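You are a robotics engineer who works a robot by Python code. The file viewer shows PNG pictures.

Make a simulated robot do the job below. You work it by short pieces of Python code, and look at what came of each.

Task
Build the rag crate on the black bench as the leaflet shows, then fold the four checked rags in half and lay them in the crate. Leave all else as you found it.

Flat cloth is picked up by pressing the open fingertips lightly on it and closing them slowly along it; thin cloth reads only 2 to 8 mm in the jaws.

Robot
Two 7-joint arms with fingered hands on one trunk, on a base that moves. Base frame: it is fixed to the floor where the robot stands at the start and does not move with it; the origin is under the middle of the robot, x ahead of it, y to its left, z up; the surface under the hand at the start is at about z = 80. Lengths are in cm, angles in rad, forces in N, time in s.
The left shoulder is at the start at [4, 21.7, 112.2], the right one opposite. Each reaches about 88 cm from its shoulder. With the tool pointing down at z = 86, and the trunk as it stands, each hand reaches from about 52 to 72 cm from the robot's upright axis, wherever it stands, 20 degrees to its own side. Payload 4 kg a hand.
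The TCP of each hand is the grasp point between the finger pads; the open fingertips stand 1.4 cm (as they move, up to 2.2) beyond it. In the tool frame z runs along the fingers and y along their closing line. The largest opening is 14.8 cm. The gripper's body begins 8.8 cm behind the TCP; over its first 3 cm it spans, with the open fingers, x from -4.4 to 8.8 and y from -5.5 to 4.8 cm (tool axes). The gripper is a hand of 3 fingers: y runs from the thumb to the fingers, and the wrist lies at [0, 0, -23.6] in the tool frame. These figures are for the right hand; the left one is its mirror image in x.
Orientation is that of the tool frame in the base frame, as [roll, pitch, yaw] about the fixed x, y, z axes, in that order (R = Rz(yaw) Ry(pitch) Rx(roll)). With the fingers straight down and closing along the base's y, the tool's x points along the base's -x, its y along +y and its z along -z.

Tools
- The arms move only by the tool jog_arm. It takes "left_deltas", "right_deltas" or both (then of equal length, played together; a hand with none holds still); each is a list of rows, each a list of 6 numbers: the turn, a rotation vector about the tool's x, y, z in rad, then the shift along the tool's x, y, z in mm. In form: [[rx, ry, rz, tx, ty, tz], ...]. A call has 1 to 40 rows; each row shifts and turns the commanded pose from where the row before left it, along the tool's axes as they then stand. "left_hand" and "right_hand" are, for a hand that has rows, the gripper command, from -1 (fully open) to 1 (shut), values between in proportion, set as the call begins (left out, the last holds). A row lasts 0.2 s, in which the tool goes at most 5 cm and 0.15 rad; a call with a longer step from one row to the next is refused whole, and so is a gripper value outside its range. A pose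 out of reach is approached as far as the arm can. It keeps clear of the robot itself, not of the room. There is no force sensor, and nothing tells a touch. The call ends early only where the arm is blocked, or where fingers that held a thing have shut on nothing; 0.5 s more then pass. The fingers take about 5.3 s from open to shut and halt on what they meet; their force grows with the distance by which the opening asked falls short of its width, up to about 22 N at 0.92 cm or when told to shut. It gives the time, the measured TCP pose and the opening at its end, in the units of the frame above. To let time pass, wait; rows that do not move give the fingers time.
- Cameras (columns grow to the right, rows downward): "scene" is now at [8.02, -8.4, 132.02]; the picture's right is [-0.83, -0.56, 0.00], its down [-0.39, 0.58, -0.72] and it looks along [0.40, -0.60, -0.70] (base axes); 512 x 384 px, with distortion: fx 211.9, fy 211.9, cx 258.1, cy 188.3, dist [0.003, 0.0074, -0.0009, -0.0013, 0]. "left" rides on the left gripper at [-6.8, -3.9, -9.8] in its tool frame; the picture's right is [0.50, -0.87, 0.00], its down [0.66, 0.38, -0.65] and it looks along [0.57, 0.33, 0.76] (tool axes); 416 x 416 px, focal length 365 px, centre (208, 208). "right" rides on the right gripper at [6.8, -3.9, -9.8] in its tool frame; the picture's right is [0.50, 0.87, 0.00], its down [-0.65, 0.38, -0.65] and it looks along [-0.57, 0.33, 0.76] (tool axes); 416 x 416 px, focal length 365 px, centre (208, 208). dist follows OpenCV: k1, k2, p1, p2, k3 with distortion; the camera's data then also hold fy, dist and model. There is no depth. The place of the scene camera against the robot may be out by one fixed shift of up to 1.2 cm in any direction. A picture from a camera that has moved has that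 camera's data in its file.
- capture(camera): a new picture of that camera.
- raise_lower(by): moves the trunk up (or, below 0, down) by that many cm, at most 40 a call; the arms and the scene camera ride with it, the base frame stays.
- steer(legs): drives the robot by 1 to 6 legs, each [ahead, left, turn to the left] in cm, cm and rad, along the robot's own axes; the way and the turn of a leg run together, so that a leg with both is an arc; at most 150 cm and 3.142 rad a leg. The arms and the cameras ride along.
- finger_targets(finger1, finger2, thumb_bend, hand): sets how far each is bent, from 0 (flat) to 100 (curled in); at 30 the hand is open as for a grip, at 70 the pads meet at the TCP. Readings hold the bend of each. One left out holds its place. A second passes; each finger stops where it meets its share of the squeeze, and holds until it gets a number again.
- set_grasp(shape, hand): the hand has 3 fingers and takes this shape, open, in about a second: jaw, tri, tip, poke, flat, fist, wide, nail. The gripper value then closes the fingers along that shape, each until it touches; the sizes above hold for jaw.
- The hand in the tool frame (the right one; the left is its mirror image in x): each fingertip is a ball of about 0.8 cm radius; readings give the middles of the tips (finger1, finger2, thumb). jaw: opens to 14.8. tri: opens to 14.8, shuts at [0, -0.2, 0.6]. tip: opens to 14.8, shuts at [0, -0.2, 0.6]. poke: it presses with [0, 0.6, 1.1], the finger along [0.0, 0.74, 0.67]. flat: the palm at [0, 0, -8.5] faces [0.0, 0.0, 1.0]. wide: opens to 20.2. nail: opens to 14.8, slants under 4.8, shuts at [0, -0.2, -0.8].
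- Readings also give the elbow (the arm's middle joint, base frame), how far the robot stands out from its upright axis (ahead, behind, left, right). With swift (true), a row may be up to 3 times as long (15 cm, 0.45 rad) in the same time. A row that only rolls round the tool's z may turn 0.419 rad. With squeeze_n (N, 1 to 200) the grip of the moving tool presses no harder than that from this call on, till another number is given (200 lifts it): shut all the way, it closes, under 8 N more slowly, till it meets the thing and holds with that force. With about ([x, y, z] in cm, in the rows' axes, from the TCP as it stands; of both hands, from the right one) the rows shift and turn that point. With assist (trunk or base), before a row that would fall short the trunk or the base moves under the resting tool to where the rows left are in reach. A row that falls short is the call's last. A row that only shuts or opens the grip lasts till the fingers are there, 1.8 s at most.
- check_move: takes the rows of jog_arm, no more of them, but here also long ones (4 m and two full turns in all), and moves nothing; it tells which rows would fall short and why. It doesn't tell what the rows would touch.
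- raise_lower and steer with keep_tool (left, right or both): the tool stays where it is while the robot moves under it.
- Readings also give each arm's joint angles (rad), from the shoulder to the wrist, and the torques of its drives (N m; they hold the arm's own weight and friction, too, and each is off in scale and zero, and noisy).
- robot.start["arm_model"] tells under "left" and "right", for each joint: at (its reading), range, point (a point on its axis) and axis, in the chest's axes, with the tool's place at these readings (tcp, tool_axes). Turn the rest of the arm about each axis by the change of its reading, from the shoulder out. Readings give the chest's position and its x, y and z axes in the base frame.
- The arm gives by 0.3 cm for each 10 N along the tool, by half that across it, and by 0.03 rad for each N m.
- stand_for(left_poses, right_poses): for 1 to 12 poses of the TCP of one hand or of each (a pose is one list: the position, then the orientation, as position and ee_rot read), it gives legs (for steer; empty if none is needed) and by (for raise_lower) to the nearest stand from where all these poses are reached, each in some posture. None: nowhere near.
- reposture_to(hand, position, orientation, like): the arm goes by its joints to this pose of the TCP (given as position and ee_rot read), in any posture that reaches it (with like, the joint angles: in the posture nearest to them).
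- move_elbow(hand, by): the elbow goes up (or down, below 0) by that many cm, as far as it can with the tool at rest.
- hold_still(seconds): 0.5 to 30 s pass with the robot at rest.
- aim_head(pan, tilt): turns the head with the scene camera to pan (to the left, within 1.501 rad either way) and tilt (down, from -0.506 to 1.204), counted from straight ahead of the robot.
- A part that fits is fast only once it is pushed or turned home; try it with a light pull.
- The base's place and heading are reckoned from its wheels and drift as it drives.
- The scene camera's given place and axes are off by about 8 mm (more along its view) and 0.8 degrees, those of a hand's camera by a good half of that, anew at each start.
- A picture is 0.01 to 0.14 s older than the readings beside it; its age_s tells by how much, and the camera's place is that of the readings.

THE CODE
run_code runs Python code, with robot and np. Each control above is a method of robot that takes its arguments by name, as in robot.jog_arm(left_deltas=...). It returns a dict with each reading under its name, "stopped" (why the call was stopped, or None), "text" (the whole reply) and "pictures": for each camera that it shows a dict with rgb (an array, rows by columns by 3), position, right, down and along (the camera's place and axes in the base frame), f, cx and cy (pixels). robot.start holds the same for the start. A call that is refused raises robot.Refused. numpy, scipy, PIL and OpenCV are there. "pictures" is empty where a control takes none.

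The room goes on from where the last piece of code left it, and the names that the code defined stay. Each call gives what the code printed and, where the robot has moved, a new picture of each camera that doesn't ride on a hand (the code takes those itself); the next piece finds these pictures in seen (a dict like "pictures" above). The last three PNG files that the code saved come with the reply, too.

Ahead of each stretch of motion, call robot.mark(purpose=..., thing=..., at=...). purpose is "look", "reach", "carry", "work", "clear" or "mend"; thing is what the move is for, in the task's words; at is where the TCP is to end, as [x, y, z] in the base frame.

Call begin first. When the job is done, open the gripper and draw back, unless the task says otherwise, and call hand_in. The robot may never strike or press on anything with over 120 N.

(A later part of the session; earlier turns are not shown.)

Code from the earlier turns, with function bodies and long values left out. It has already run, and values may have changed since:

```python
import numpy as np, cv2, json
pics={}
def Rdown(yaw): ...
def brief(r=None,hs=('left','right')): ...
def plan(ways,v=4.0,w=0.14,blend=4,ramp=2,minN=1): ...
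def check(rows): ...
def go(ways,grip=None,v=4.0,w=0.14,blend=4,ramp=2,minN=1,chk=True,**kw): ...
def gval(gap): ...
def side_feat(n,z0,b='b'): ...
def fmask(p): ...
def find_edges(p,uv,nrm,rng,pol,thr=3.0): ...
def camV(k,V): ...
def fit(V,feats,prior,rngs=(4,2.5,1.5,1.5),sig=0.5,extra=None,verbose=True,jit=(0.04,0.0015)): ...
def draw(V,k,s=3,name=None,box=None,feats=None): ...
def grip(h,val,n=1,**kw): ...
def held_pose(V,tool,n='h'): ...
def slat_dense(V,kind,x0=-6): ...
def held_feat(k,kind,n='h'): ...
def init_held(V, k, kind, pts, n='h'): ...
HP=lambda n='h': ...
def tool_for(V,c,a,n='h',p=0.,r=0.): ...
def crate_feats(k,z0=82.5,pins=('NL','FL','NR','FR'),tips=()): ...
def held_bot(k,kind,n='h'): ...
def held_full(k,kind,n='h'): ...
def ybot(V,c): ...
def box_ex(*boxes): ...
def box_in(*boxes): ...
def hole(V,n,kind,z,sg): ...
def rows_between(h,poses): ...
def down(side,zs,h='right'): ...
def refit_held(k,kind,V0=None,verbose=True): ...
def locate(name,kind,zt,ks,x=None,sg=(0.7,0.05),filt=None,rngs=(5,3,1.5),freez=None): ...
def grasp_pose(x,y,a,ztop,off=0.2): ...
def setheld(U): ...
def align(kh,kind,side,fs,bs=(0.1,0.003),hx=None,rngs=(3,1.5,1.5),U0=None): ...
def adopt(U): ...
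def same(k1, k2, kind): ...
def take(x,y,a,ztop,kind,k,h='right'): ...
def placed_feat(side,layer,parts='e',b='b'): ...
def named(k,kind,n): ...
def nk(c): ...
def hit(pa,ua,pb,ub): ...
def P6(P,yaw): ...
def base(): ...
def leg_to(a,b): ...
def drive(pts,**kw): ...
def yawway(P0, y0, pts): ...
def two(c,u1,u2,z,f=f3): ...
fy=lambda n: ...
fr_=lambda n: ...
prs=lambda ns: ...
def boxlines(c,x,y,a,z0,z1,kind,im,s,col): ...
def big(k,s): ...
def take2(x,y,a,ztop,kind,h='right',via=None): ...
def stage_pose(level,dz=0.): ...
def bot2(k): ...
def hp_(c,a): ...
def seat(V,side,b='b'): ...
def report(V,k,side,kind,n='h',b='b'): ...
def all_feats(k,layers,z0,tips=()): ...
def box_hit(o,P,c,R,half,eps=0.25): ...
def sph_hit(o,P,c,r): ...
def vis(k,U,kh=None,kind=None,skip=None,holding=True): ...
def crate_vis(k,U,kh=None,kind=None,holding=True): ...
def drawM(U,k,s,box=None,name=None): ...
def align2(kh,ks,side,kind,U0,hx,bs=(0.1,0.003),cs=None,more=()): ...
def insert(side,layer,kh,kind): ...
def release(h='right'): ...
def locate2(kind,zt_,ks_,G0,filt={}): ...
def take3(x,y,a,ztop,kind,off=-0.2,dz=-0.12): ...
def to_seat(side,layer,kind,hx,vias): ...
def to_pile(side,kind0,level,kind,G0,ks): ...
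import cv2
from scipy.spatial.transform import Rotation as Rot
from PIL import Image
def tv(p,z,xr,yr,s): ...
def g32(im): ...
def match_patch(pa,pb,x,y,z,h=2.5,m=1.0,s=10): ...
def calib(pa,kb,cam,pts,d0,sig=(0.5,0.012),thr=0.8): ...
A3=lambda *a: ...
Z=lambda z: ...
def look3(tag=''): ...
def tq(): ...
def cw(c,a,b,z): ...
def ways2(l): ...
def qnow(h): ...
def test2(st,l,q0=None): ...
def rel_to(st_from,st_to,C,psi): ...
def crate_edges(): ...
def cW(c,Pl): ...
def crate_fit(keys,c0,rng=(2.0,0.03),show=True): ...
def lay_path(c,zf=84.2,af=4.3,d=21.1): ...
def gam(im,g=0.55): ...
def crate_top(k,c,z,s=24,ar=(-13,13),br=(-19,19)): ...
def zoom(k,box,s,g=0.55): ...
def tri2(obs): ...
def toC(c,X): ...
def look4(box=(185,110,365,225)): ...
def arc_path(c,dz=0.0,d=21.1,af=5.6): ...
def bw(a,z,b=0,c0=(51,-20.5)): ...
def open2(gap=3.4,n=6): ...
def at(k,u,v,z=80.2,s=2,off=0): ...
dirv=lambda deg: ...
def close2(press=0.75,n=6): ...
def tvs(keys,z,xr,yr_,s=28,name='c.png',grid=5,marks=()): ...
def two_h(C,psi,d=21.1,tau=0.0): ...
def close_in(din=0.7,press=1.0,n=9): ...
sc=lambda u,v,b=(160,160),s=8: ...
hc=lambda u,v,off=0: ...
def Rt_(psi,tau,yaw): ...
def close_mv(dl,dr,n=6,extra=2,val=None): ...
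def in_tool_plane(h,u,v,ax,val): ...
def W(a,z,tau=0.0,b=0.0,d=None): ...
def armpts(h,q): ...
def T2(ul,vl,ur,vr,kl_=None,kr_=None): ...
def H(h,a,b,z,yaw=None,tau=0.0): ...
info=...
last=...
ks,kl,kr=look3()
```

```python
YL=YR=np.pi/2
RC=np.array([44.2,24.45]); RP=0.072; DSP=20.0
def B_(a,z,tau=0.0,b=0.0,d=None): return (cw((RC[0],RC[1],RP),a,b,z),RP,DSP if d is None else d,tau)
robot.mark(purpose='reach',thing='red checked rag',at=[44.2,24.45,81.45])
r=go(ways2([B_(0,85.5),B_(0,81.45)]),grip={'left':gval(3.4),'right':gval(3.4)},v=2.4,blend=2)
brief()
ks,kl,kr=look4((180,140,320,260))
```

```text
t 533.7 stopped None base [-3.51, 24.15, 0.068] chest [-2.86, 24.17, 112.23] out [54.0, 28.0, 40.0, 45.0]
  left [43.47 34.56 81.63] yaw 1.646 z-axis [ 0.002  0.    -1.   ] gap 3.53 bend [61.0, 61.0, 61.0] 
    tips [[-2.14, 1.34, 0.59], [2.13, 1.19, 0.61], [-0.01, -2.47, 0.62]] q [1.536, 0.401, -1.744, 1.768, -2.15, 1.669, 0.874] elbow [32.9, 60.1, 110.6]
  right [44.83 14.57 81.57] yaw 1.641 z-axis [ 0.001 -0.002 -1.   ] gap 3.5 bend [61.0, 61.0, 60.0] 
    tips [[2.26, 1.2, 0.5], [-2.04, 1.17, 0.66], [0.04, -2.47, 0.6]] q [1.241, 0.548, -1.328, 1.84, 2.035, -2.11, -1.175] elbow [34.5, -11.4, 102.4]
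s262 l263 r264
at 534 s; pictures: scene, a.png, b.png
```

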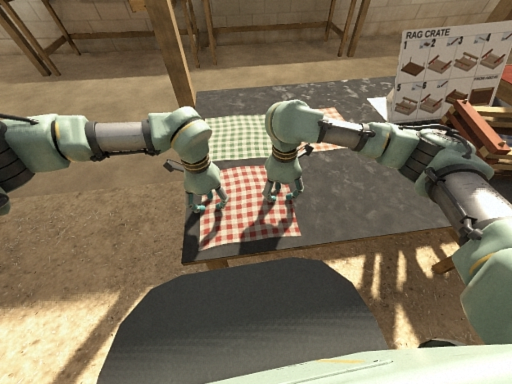

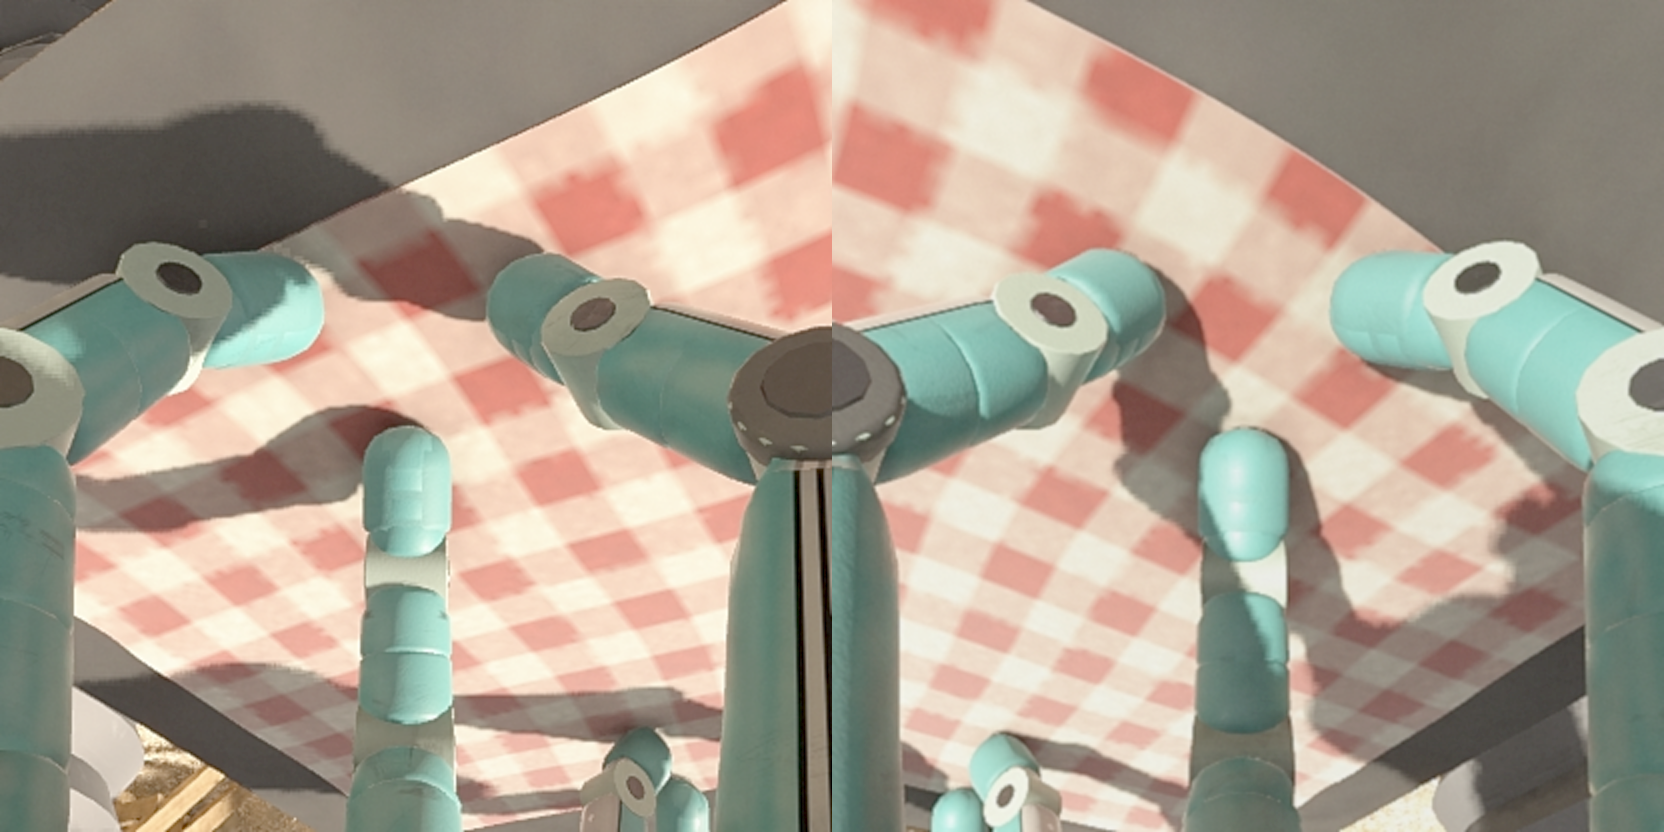

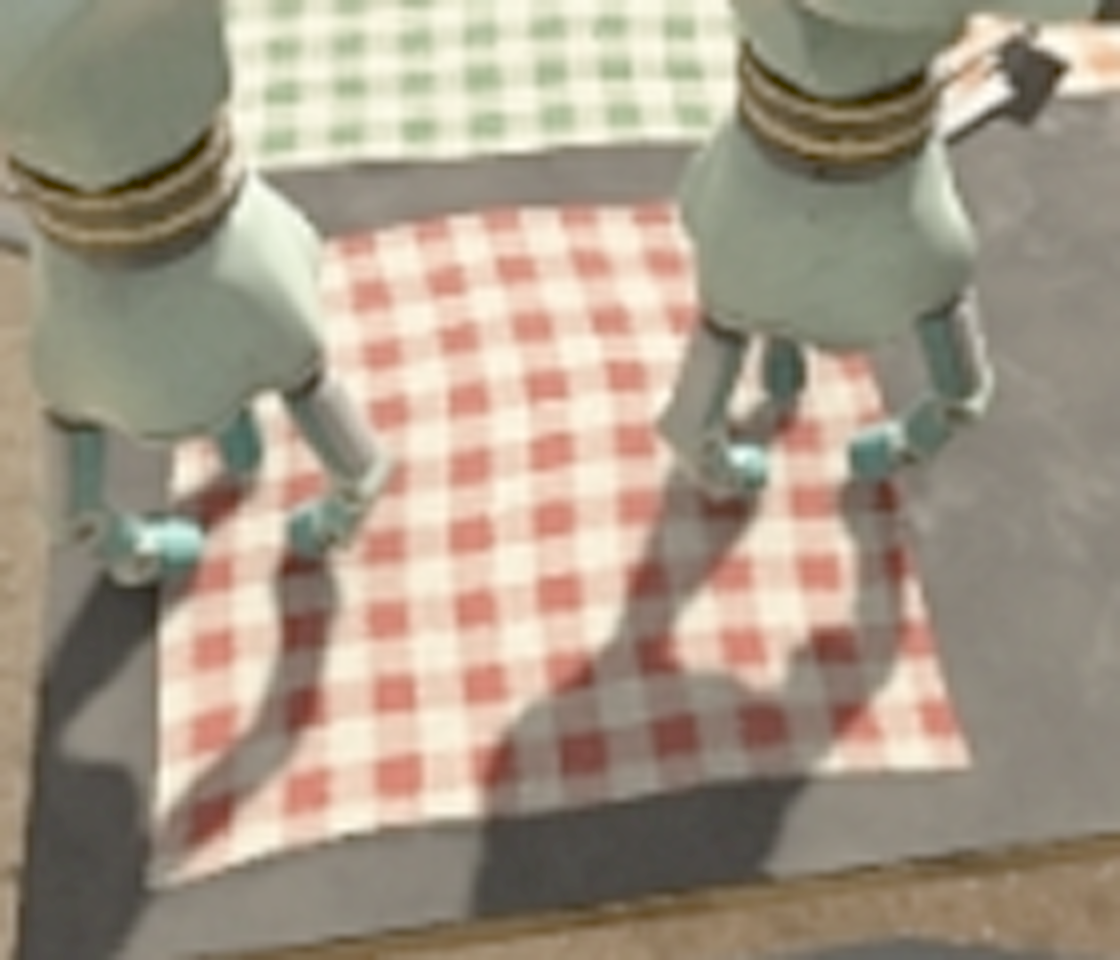

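```python
r=close_mv([0,0,0],[0,0,0],n=6,extra=2)
brief()
kl0,kr0=nk('left'),nk('right')
robot.mark(purpose='work',thing='red checked rag',at=[44.2,24.45,97])
r=go(ways2([B_(0.4,88)]),v=1.4)
brief()
ks,kl,kr=look4((180,130,320,260))
Image.fromarray(np.hstack([zoom(k,(0,0,416,416),2,0.8) for k in (kl0,kr0)])).save('c.png')
```

```text
t 539.2 stopped None base [-3.51, 24.15, 0.066] chest [-2.91, 24.14, 112.22] out [54.0, 28.0, 40.0, 45.0]
  left [43.48 34.44 81.8 ] yaw 1.648 z-axis [-0.    -0.002 -1.   ] gap 0.0 bend [69.0, 70.0, 70.0] 
    tips [[-0.84, 0.34, 0.67], [0.19, 0.6, 0.8], [0.02, -0.45, 0.78]] q [1.538, 0.4, -1.742, 1.765, -2.145, 1.67, 0.873] elbow [32.9, 60.0, 110.6]
  right [44.92 14.5  81.79] yaw 1.639 z-axis [ 0.002 -0.004 -1.   ] gap 0.0 bend [70.0, 70.0, 70.0] 
    tips [[0.52, 0.39, 0.87], [-0.52, 0.49, 0.73], [-0.04, -0.46, 0.75]] q [1.246, 0.548, -1.328, 1.838, 2.039, -2.114, -1.175] elbow [34.6, -11.4, 102.6]
t 541.2 stopped None base [-3.51, 24.15, 0.066] chest [-2.77, 24.16, 112.21] out [54.0, 28.0, 40.0, 45.0]
  left [43.82 34.49 87.66] yaw 1.638 z-axis [-0.002 -0.    -1.   ] gap 0.0 bend [69.0, 70.0, 70.0] 
    tips [[-0.85, 0.35, 0.81], [0.39, 0.46, 0.79], [-0.04, -0.67, 0.81]] q [1.648, 0.407, -1.703, 1.777, -2.065, 1.751, 0.819] elbow [32.8, 60.2, 114.6]
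  right [45.28 14.49 87.67] yaw 1.648 z-axis [-0.001 -0.002 -1.   ] gap 0.0 bend [69.0, 69.0, 70.0] 
    tips [[0.59, 0.36, 0.72], [-0.69, 0.41, 0.75], [-0.03, -0.64, 0.72]] q [1.403, 0.557, -1.358, 1.848, 2.208, -2.145, -1.134] elbow [35.6, -11.6, 107.5]
s267 l268 r269
at 542 s; pictures: scene, a.png, b.png, c.png
```

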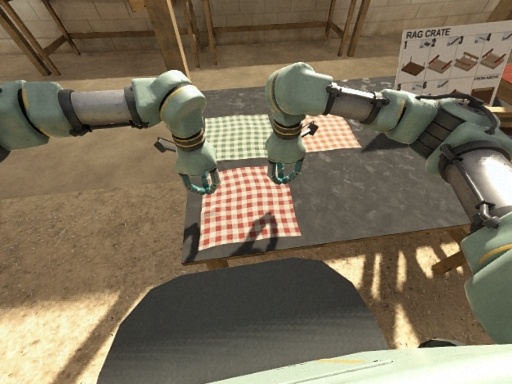

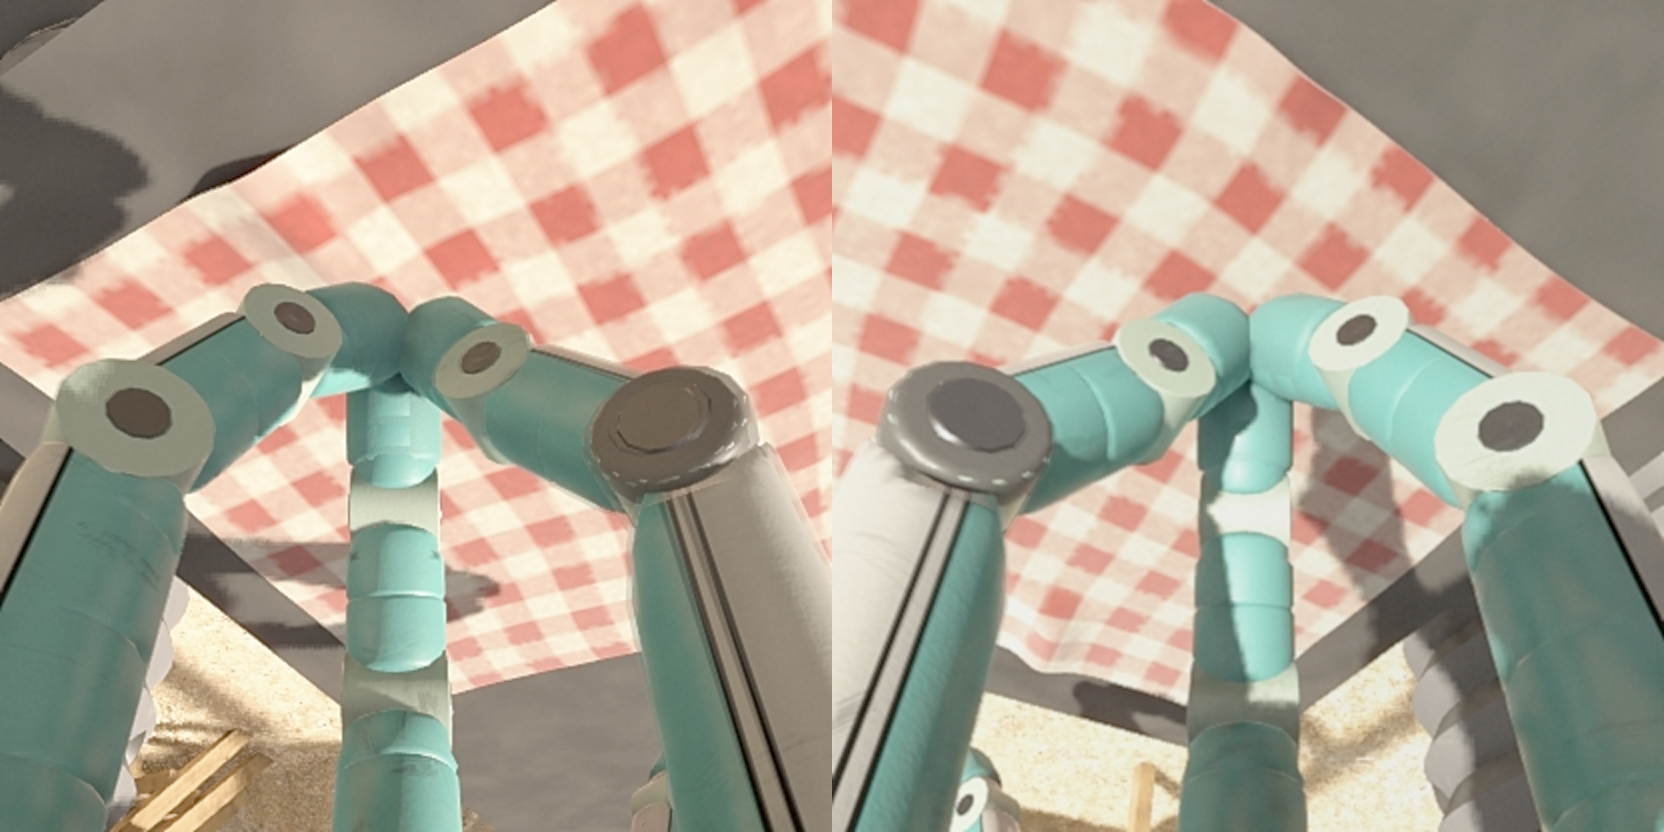

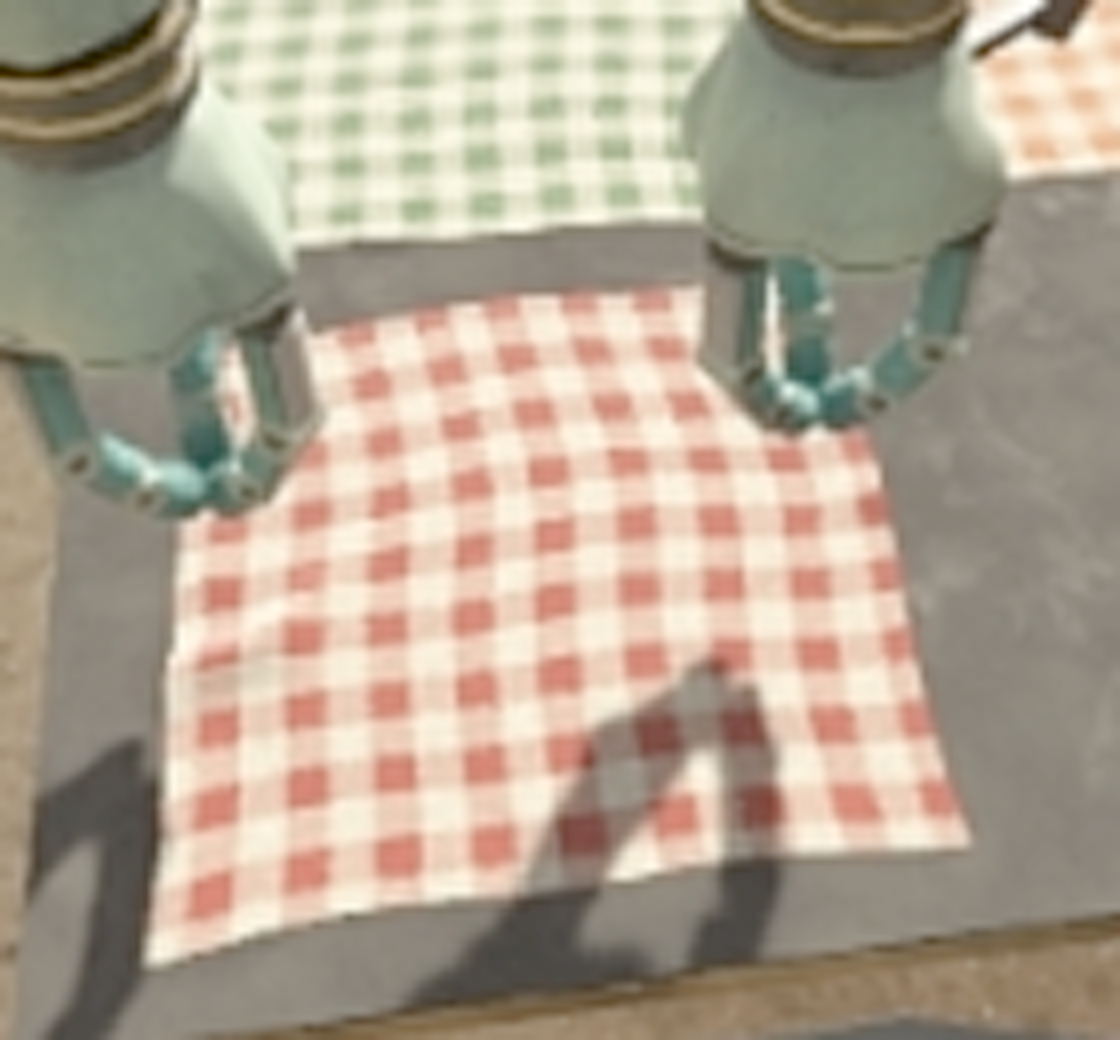

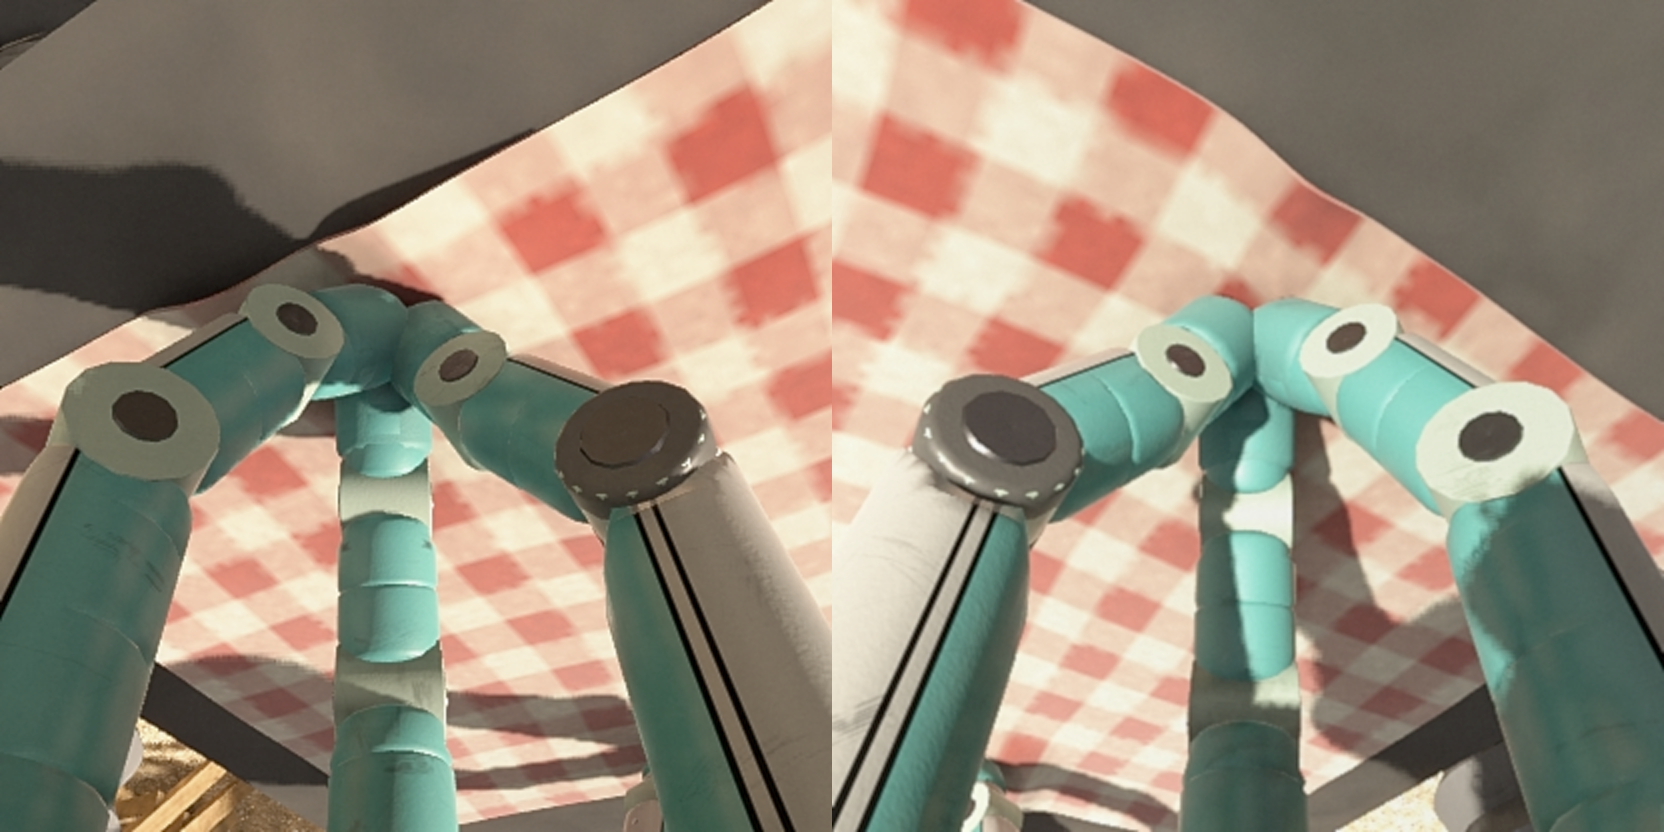

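```python
def mosaic(keys,n=4,s=1.0):
    ims=[]
    for k in keys:
        im=np.ascontiguousarray(pics[k]['rgb']); im=gam(cv2.resize(im,(416,416)) if im.shape[1]==416 else cv2.resize(im[60:300,130:370],(416,416)),0.7).copy(); cv2.putText(im,k,(5,20),0,0.7,(255,255,0),2); ims.append(im)
    while len(ims)%n: ims.append(np.zeros_like(ims[0]))
    return np.vstack([np.hstack(ims[i:i+n]) for i in range(0,len(ims),n)])
allk=list(pics); i0=allk.index('s120'); kk=allk[i0:i0+24]; print(kk)
Image.fromarray(mosaic(kk[:12])).save('a.png'); Image.fromarray(mosaic(kk[12:24])).save('b.png')
```

```text
['s120', 'l121', 's122', 'l123', 'r124', 's125', 'l126', 'r127', 's128', 'l129', 'r130', 's131', 'l132', 'r133', 's134', 'l135', 'r136', 's137', 'l138', 'r139', 's140', 'l141', 'r142', 's143']
at 542 s; pictures: a.png, b.png
```

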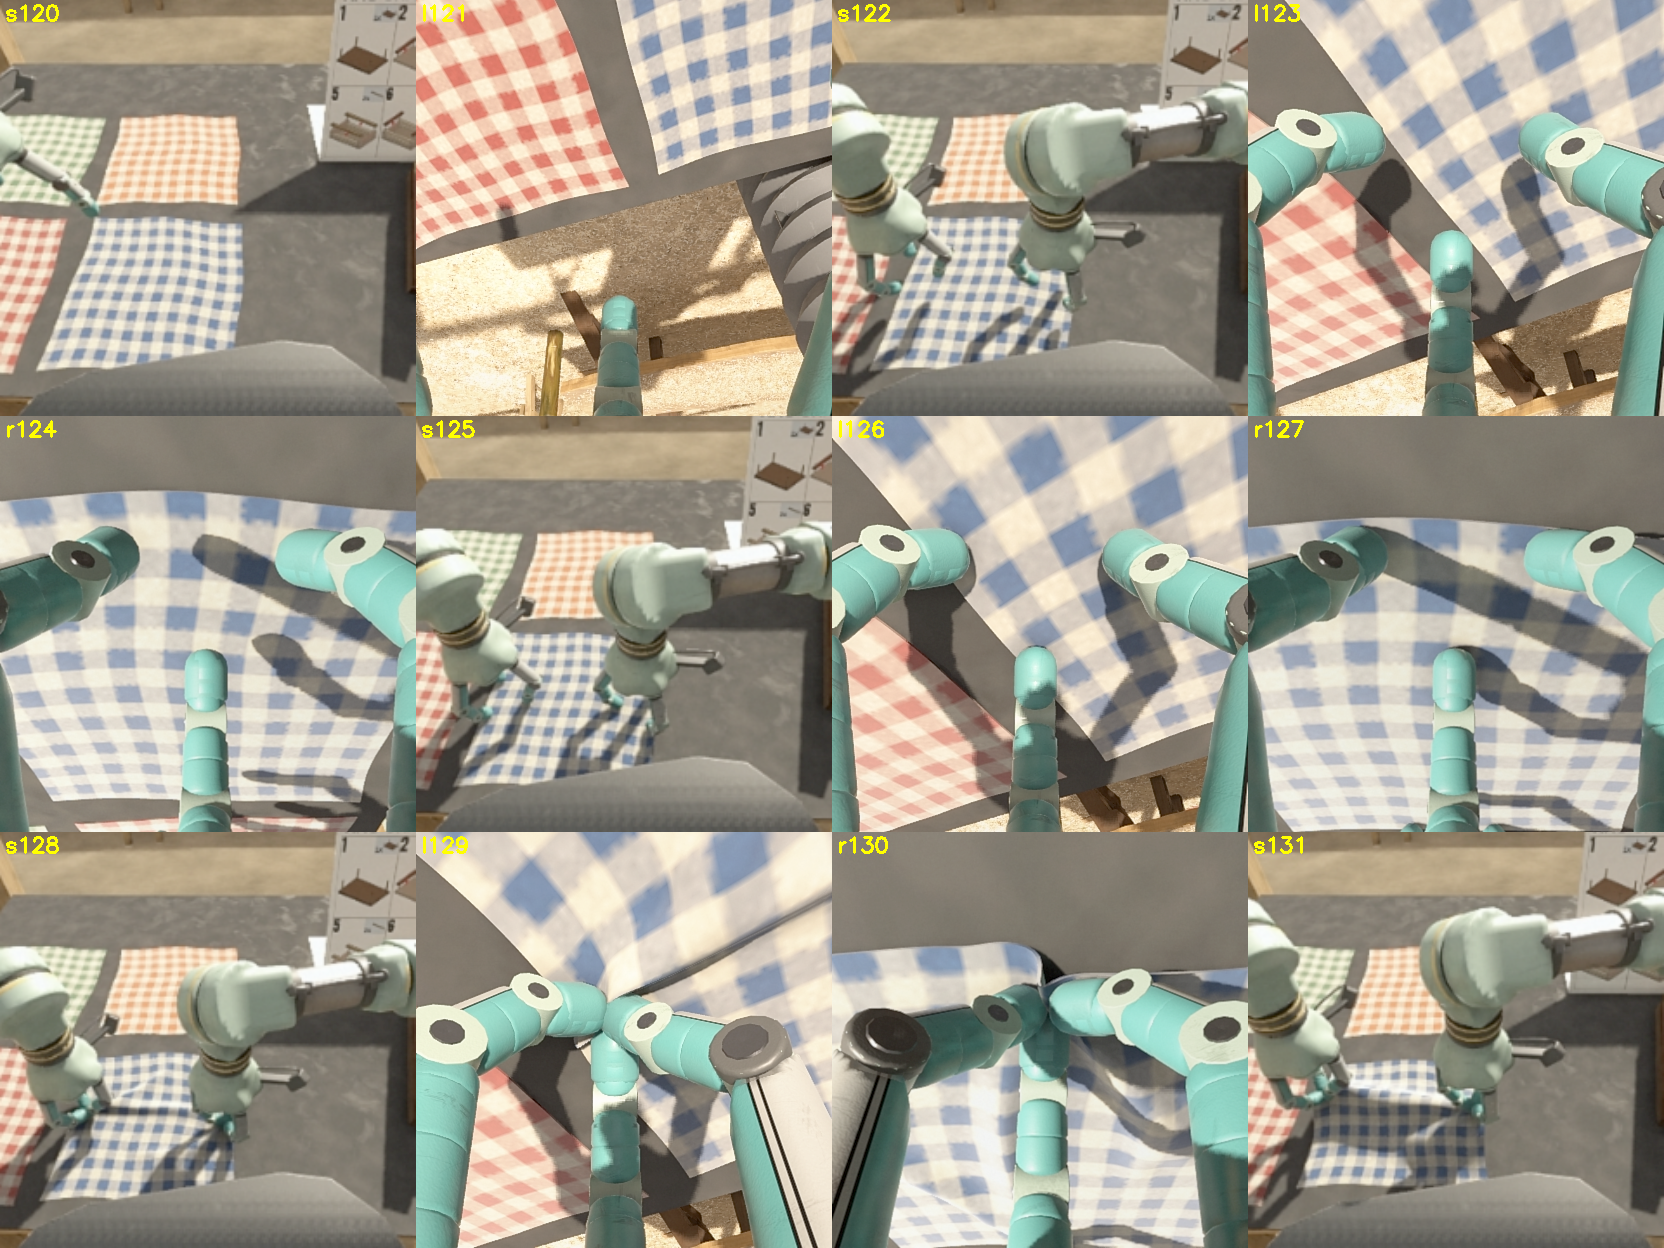

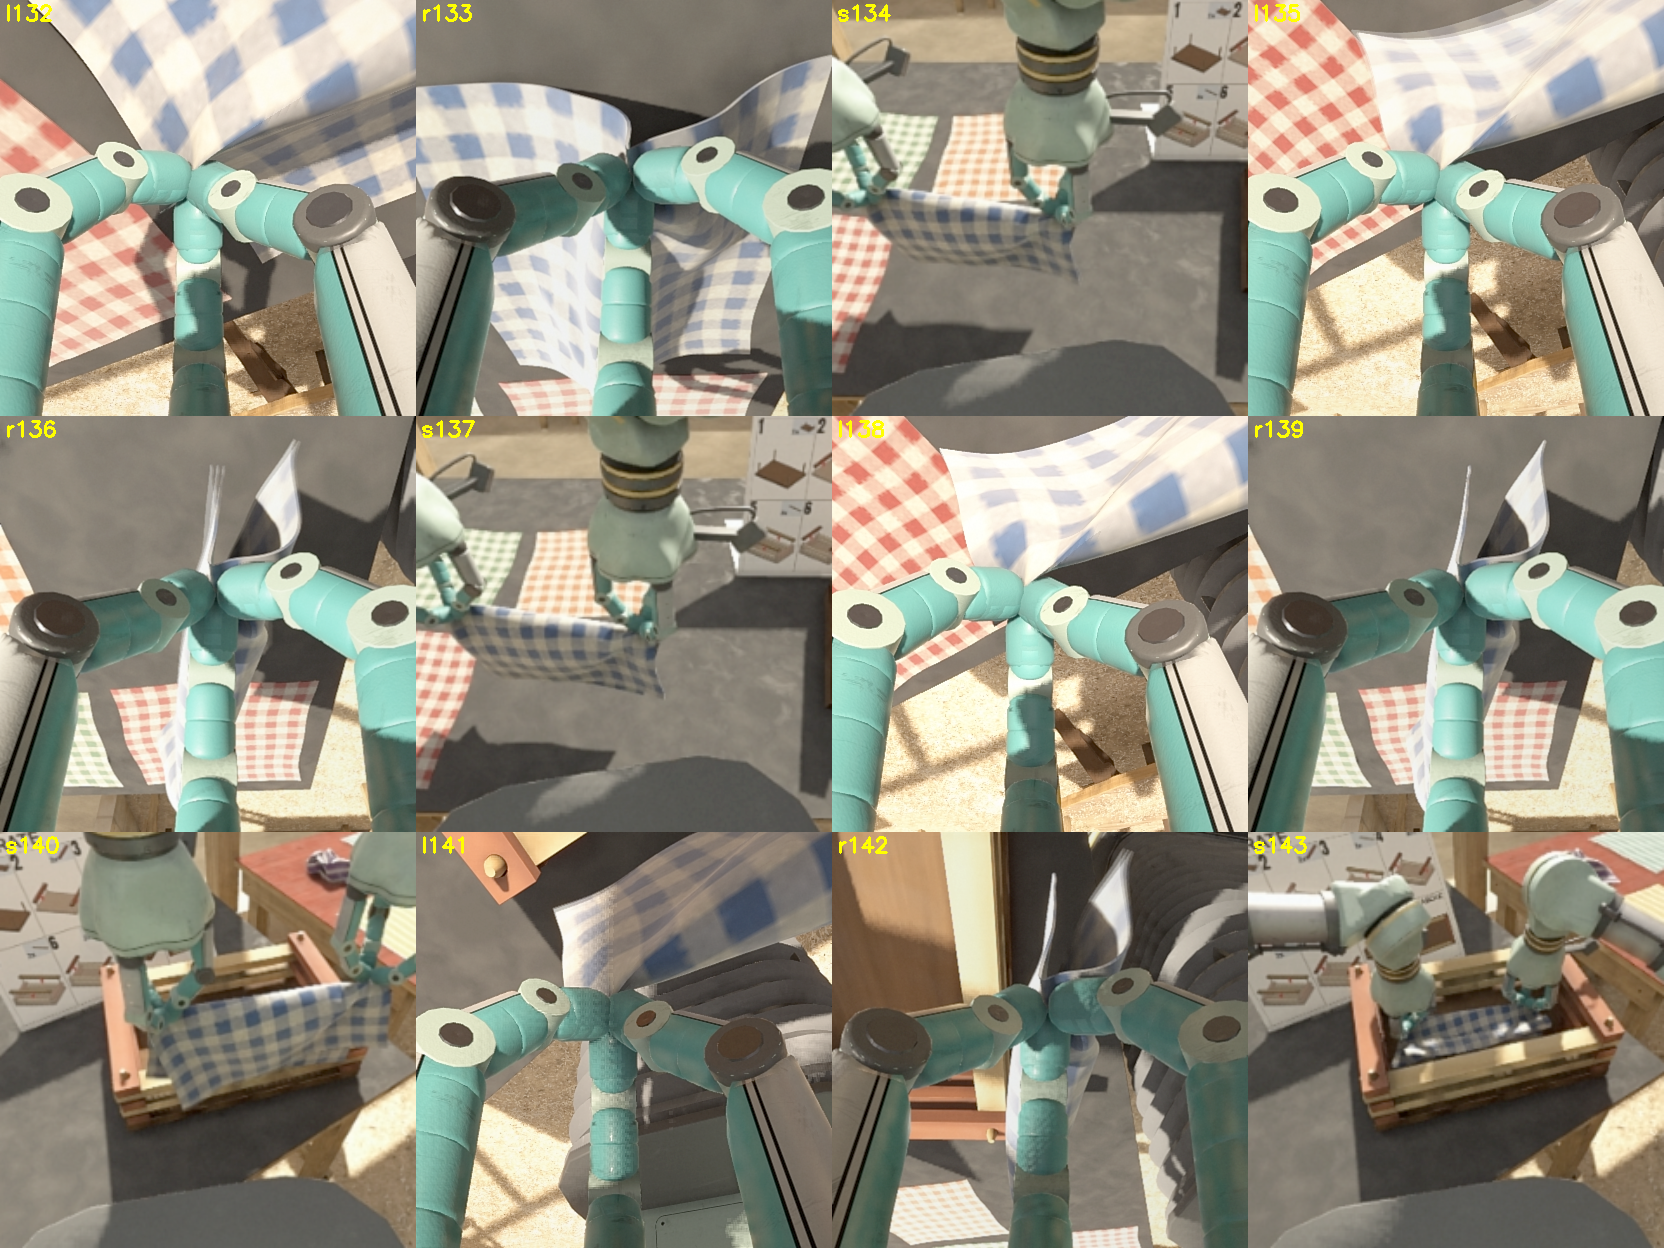

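```python
tvs(['s259',ks],80.2,(26,62),(7,42),s=22)
def tilt_pose(h,P,psi,rho,yaw=np.pi/2):
    R0=Rdown(psi+yaw); s=1 if h=='left' else -1
    u=Rot.from_euler('z',psi).as_matrix()@A3(-0.5,0.866*s,0)   # toward outer finger
    ax=np.cross(u,[0,0,1.])                                     # raises the outer finger
    return (np.array(P,float),Rot.from_rotvec(ax*rho).as_matrix()@R0)
def midpose(c,a,z,d,rho):
    return {h:tilt_pose(h,cw(c,a,s*d/2,z),c[2],rho) for h,s in (('left',1),('right',-1))}
RM=(44.2,24.45,0.072)
mp=midpose(RM,-1.4,81.62,18.6,0.1)
for h in mp:
    P,R=mp[h]; print(h,[toC(RM,P+R@np.array(t)).round(2).tolist() for t in ([3.46,2,0.6],[-3.46,2,0.6],[0,-4,0.6])])
print(check(plan({h:[mp[h]] for h in mp},1,0.1))[1])
```

```text
left [[-3.43, 5.9, 80.82], [-3.42, 12.79, 81.42], [2.57, 9.36, 80.82]]
right [[-3.42, -12.79, 81.42], [-3.43, -5.9, 80.82], [2.57, -9.36, 80.82]]
every row is in reach
left fingertips at the last pose, as now bent (base frame): [[41.8, 34.5, 81.0], [41.7, 33.2, 81.0], [42.9, 33.7, 80.9]]
right fingertips at the last pose, as now bent (base frame): [[43.1, 14.5, 81.0], [43.0, 15.8, 80.9], [44.1, 15.2, 80.9]]
at 542 s; pictures: scene, c.png
```

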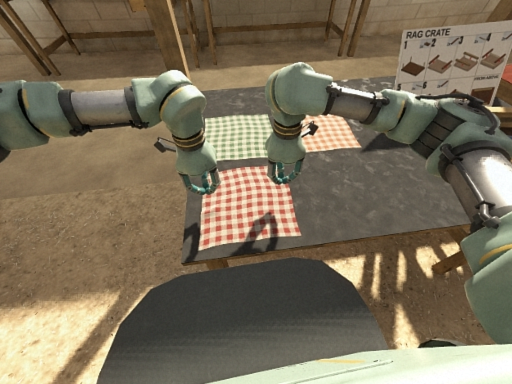

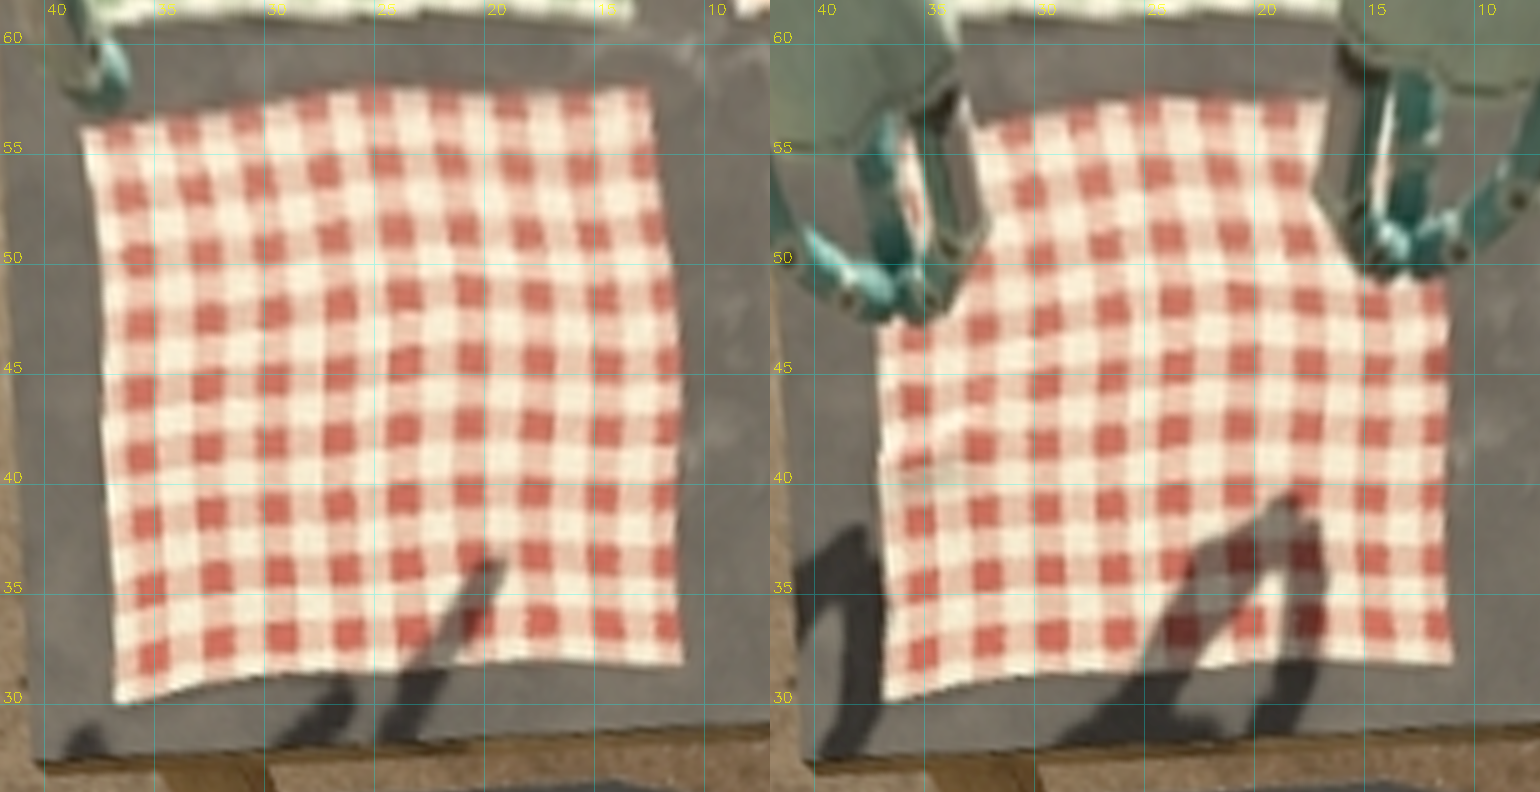

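```python
robot.mark(purpose='mend',thing='red checked rag',at=list(map(float,cw(RM,-1.4,0,81.6))))
m1=midpose(RM,-1.4,83.2,18.6,0.1); m2=midpose(RM,-1.4,81.58,18.6,0.1)
r=go({h:[m1[h],m2[h]] for h in m1},grip={'left':gval(6.5),'right':gval(6.5)},v=1.0,blend=1,minN=12)
brief()
kl0,kr0=nk('left'),nk('right')
robot.mark(purpose='reach',thing='red checked rag',at=list(map(float,cw(RM,-1.4,0,81.6))))
r=close_mv([0,0,0],[0,0,0],n=11,extra=2)
brief()
ks,kl,kr=look4((180,140,320,260))
Image.fromarray(np.hstack([zoom(k,(0,0,416,416),2,0.8) for k in (kl0,kr0)])).save('c.png')
```

```text
t 545.2 stopped None base [-3.51, 24.15, 0.068] chest [-2.86, 24.16, 112.16] out [54.0, 28.0, 37.0, 43.0]
  left [42.17 33.61 81.82] yaw 1.646 z-axis [-0.052  0.078 -0.996] gap 6.54 bend [52.0, 52.0, 52.0] 
    tips [[-3.46, 2.08, 0.52], [3.48, 2.11, 0.61], [0.02, -4.09, 0.62]] q [1.566, 0.326, -1.78, 1.737, -2.121, 1.745, 0.876] elbow [33.9, 57.5, 111.4]
  right [43.42 15.17 81.72] yaw 1.641 z-axis [-0.043 -0.082 -0.996] gap 6.51 bend [52.0, 53.0, 52.0] 
    tips [[3.53, 1.99, 0.6], [-3.42, 1.95, 0.57], [0.03, -3.99, 0.6]] q [1.309, 0.497, -1.424, 1.824, 2.126, -2.155, -1.084] elbow [35.7, -9.5, 104.0]
t 549.2 stopped stopped in row 4 (left hand): the held thing left the tool; the commanded pose is now the measured one base [-3.53, 24.15, 0.066] chest [-3.08, 24.11, 112.16] out [54.0, 28.0, 37.0, 43.0]
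  left [41.92 33.53 82.03] yaw 1.644 z-axis [-0.045  0.084 -0.995] gap 5.56 bend [72.0, 67.0, 37.0] 
    tips [[0.0, 0.05, 0.66], [1.06, 0.69, 0.68], [0.02, -6.3, 0.9]] q [1.569, 0.325, -1.782, 1.745, -2.126, 1.747, 0.885] elbow [33.9, 57.5, 111.5]
  right [43.27 15.13 81.83] yaw 1.641 z-axis [-0.041 -0.083 -0.996] gap 0.0 bend [69.0, 66.0, 70.0] 
    tips [[0.27, 0.71, 0.91], [-1.21, 0.71, 0.62], [0.02, -0.51, 0.86]] q [1.311, 0.496, -1.426, 1.824, 2.128, -2.155, -1.082] elbow [35.7, -9.5, 104.0]
s272 l273 r274
at 550 s; pictures: scene, a.png, b.png, c.png
```

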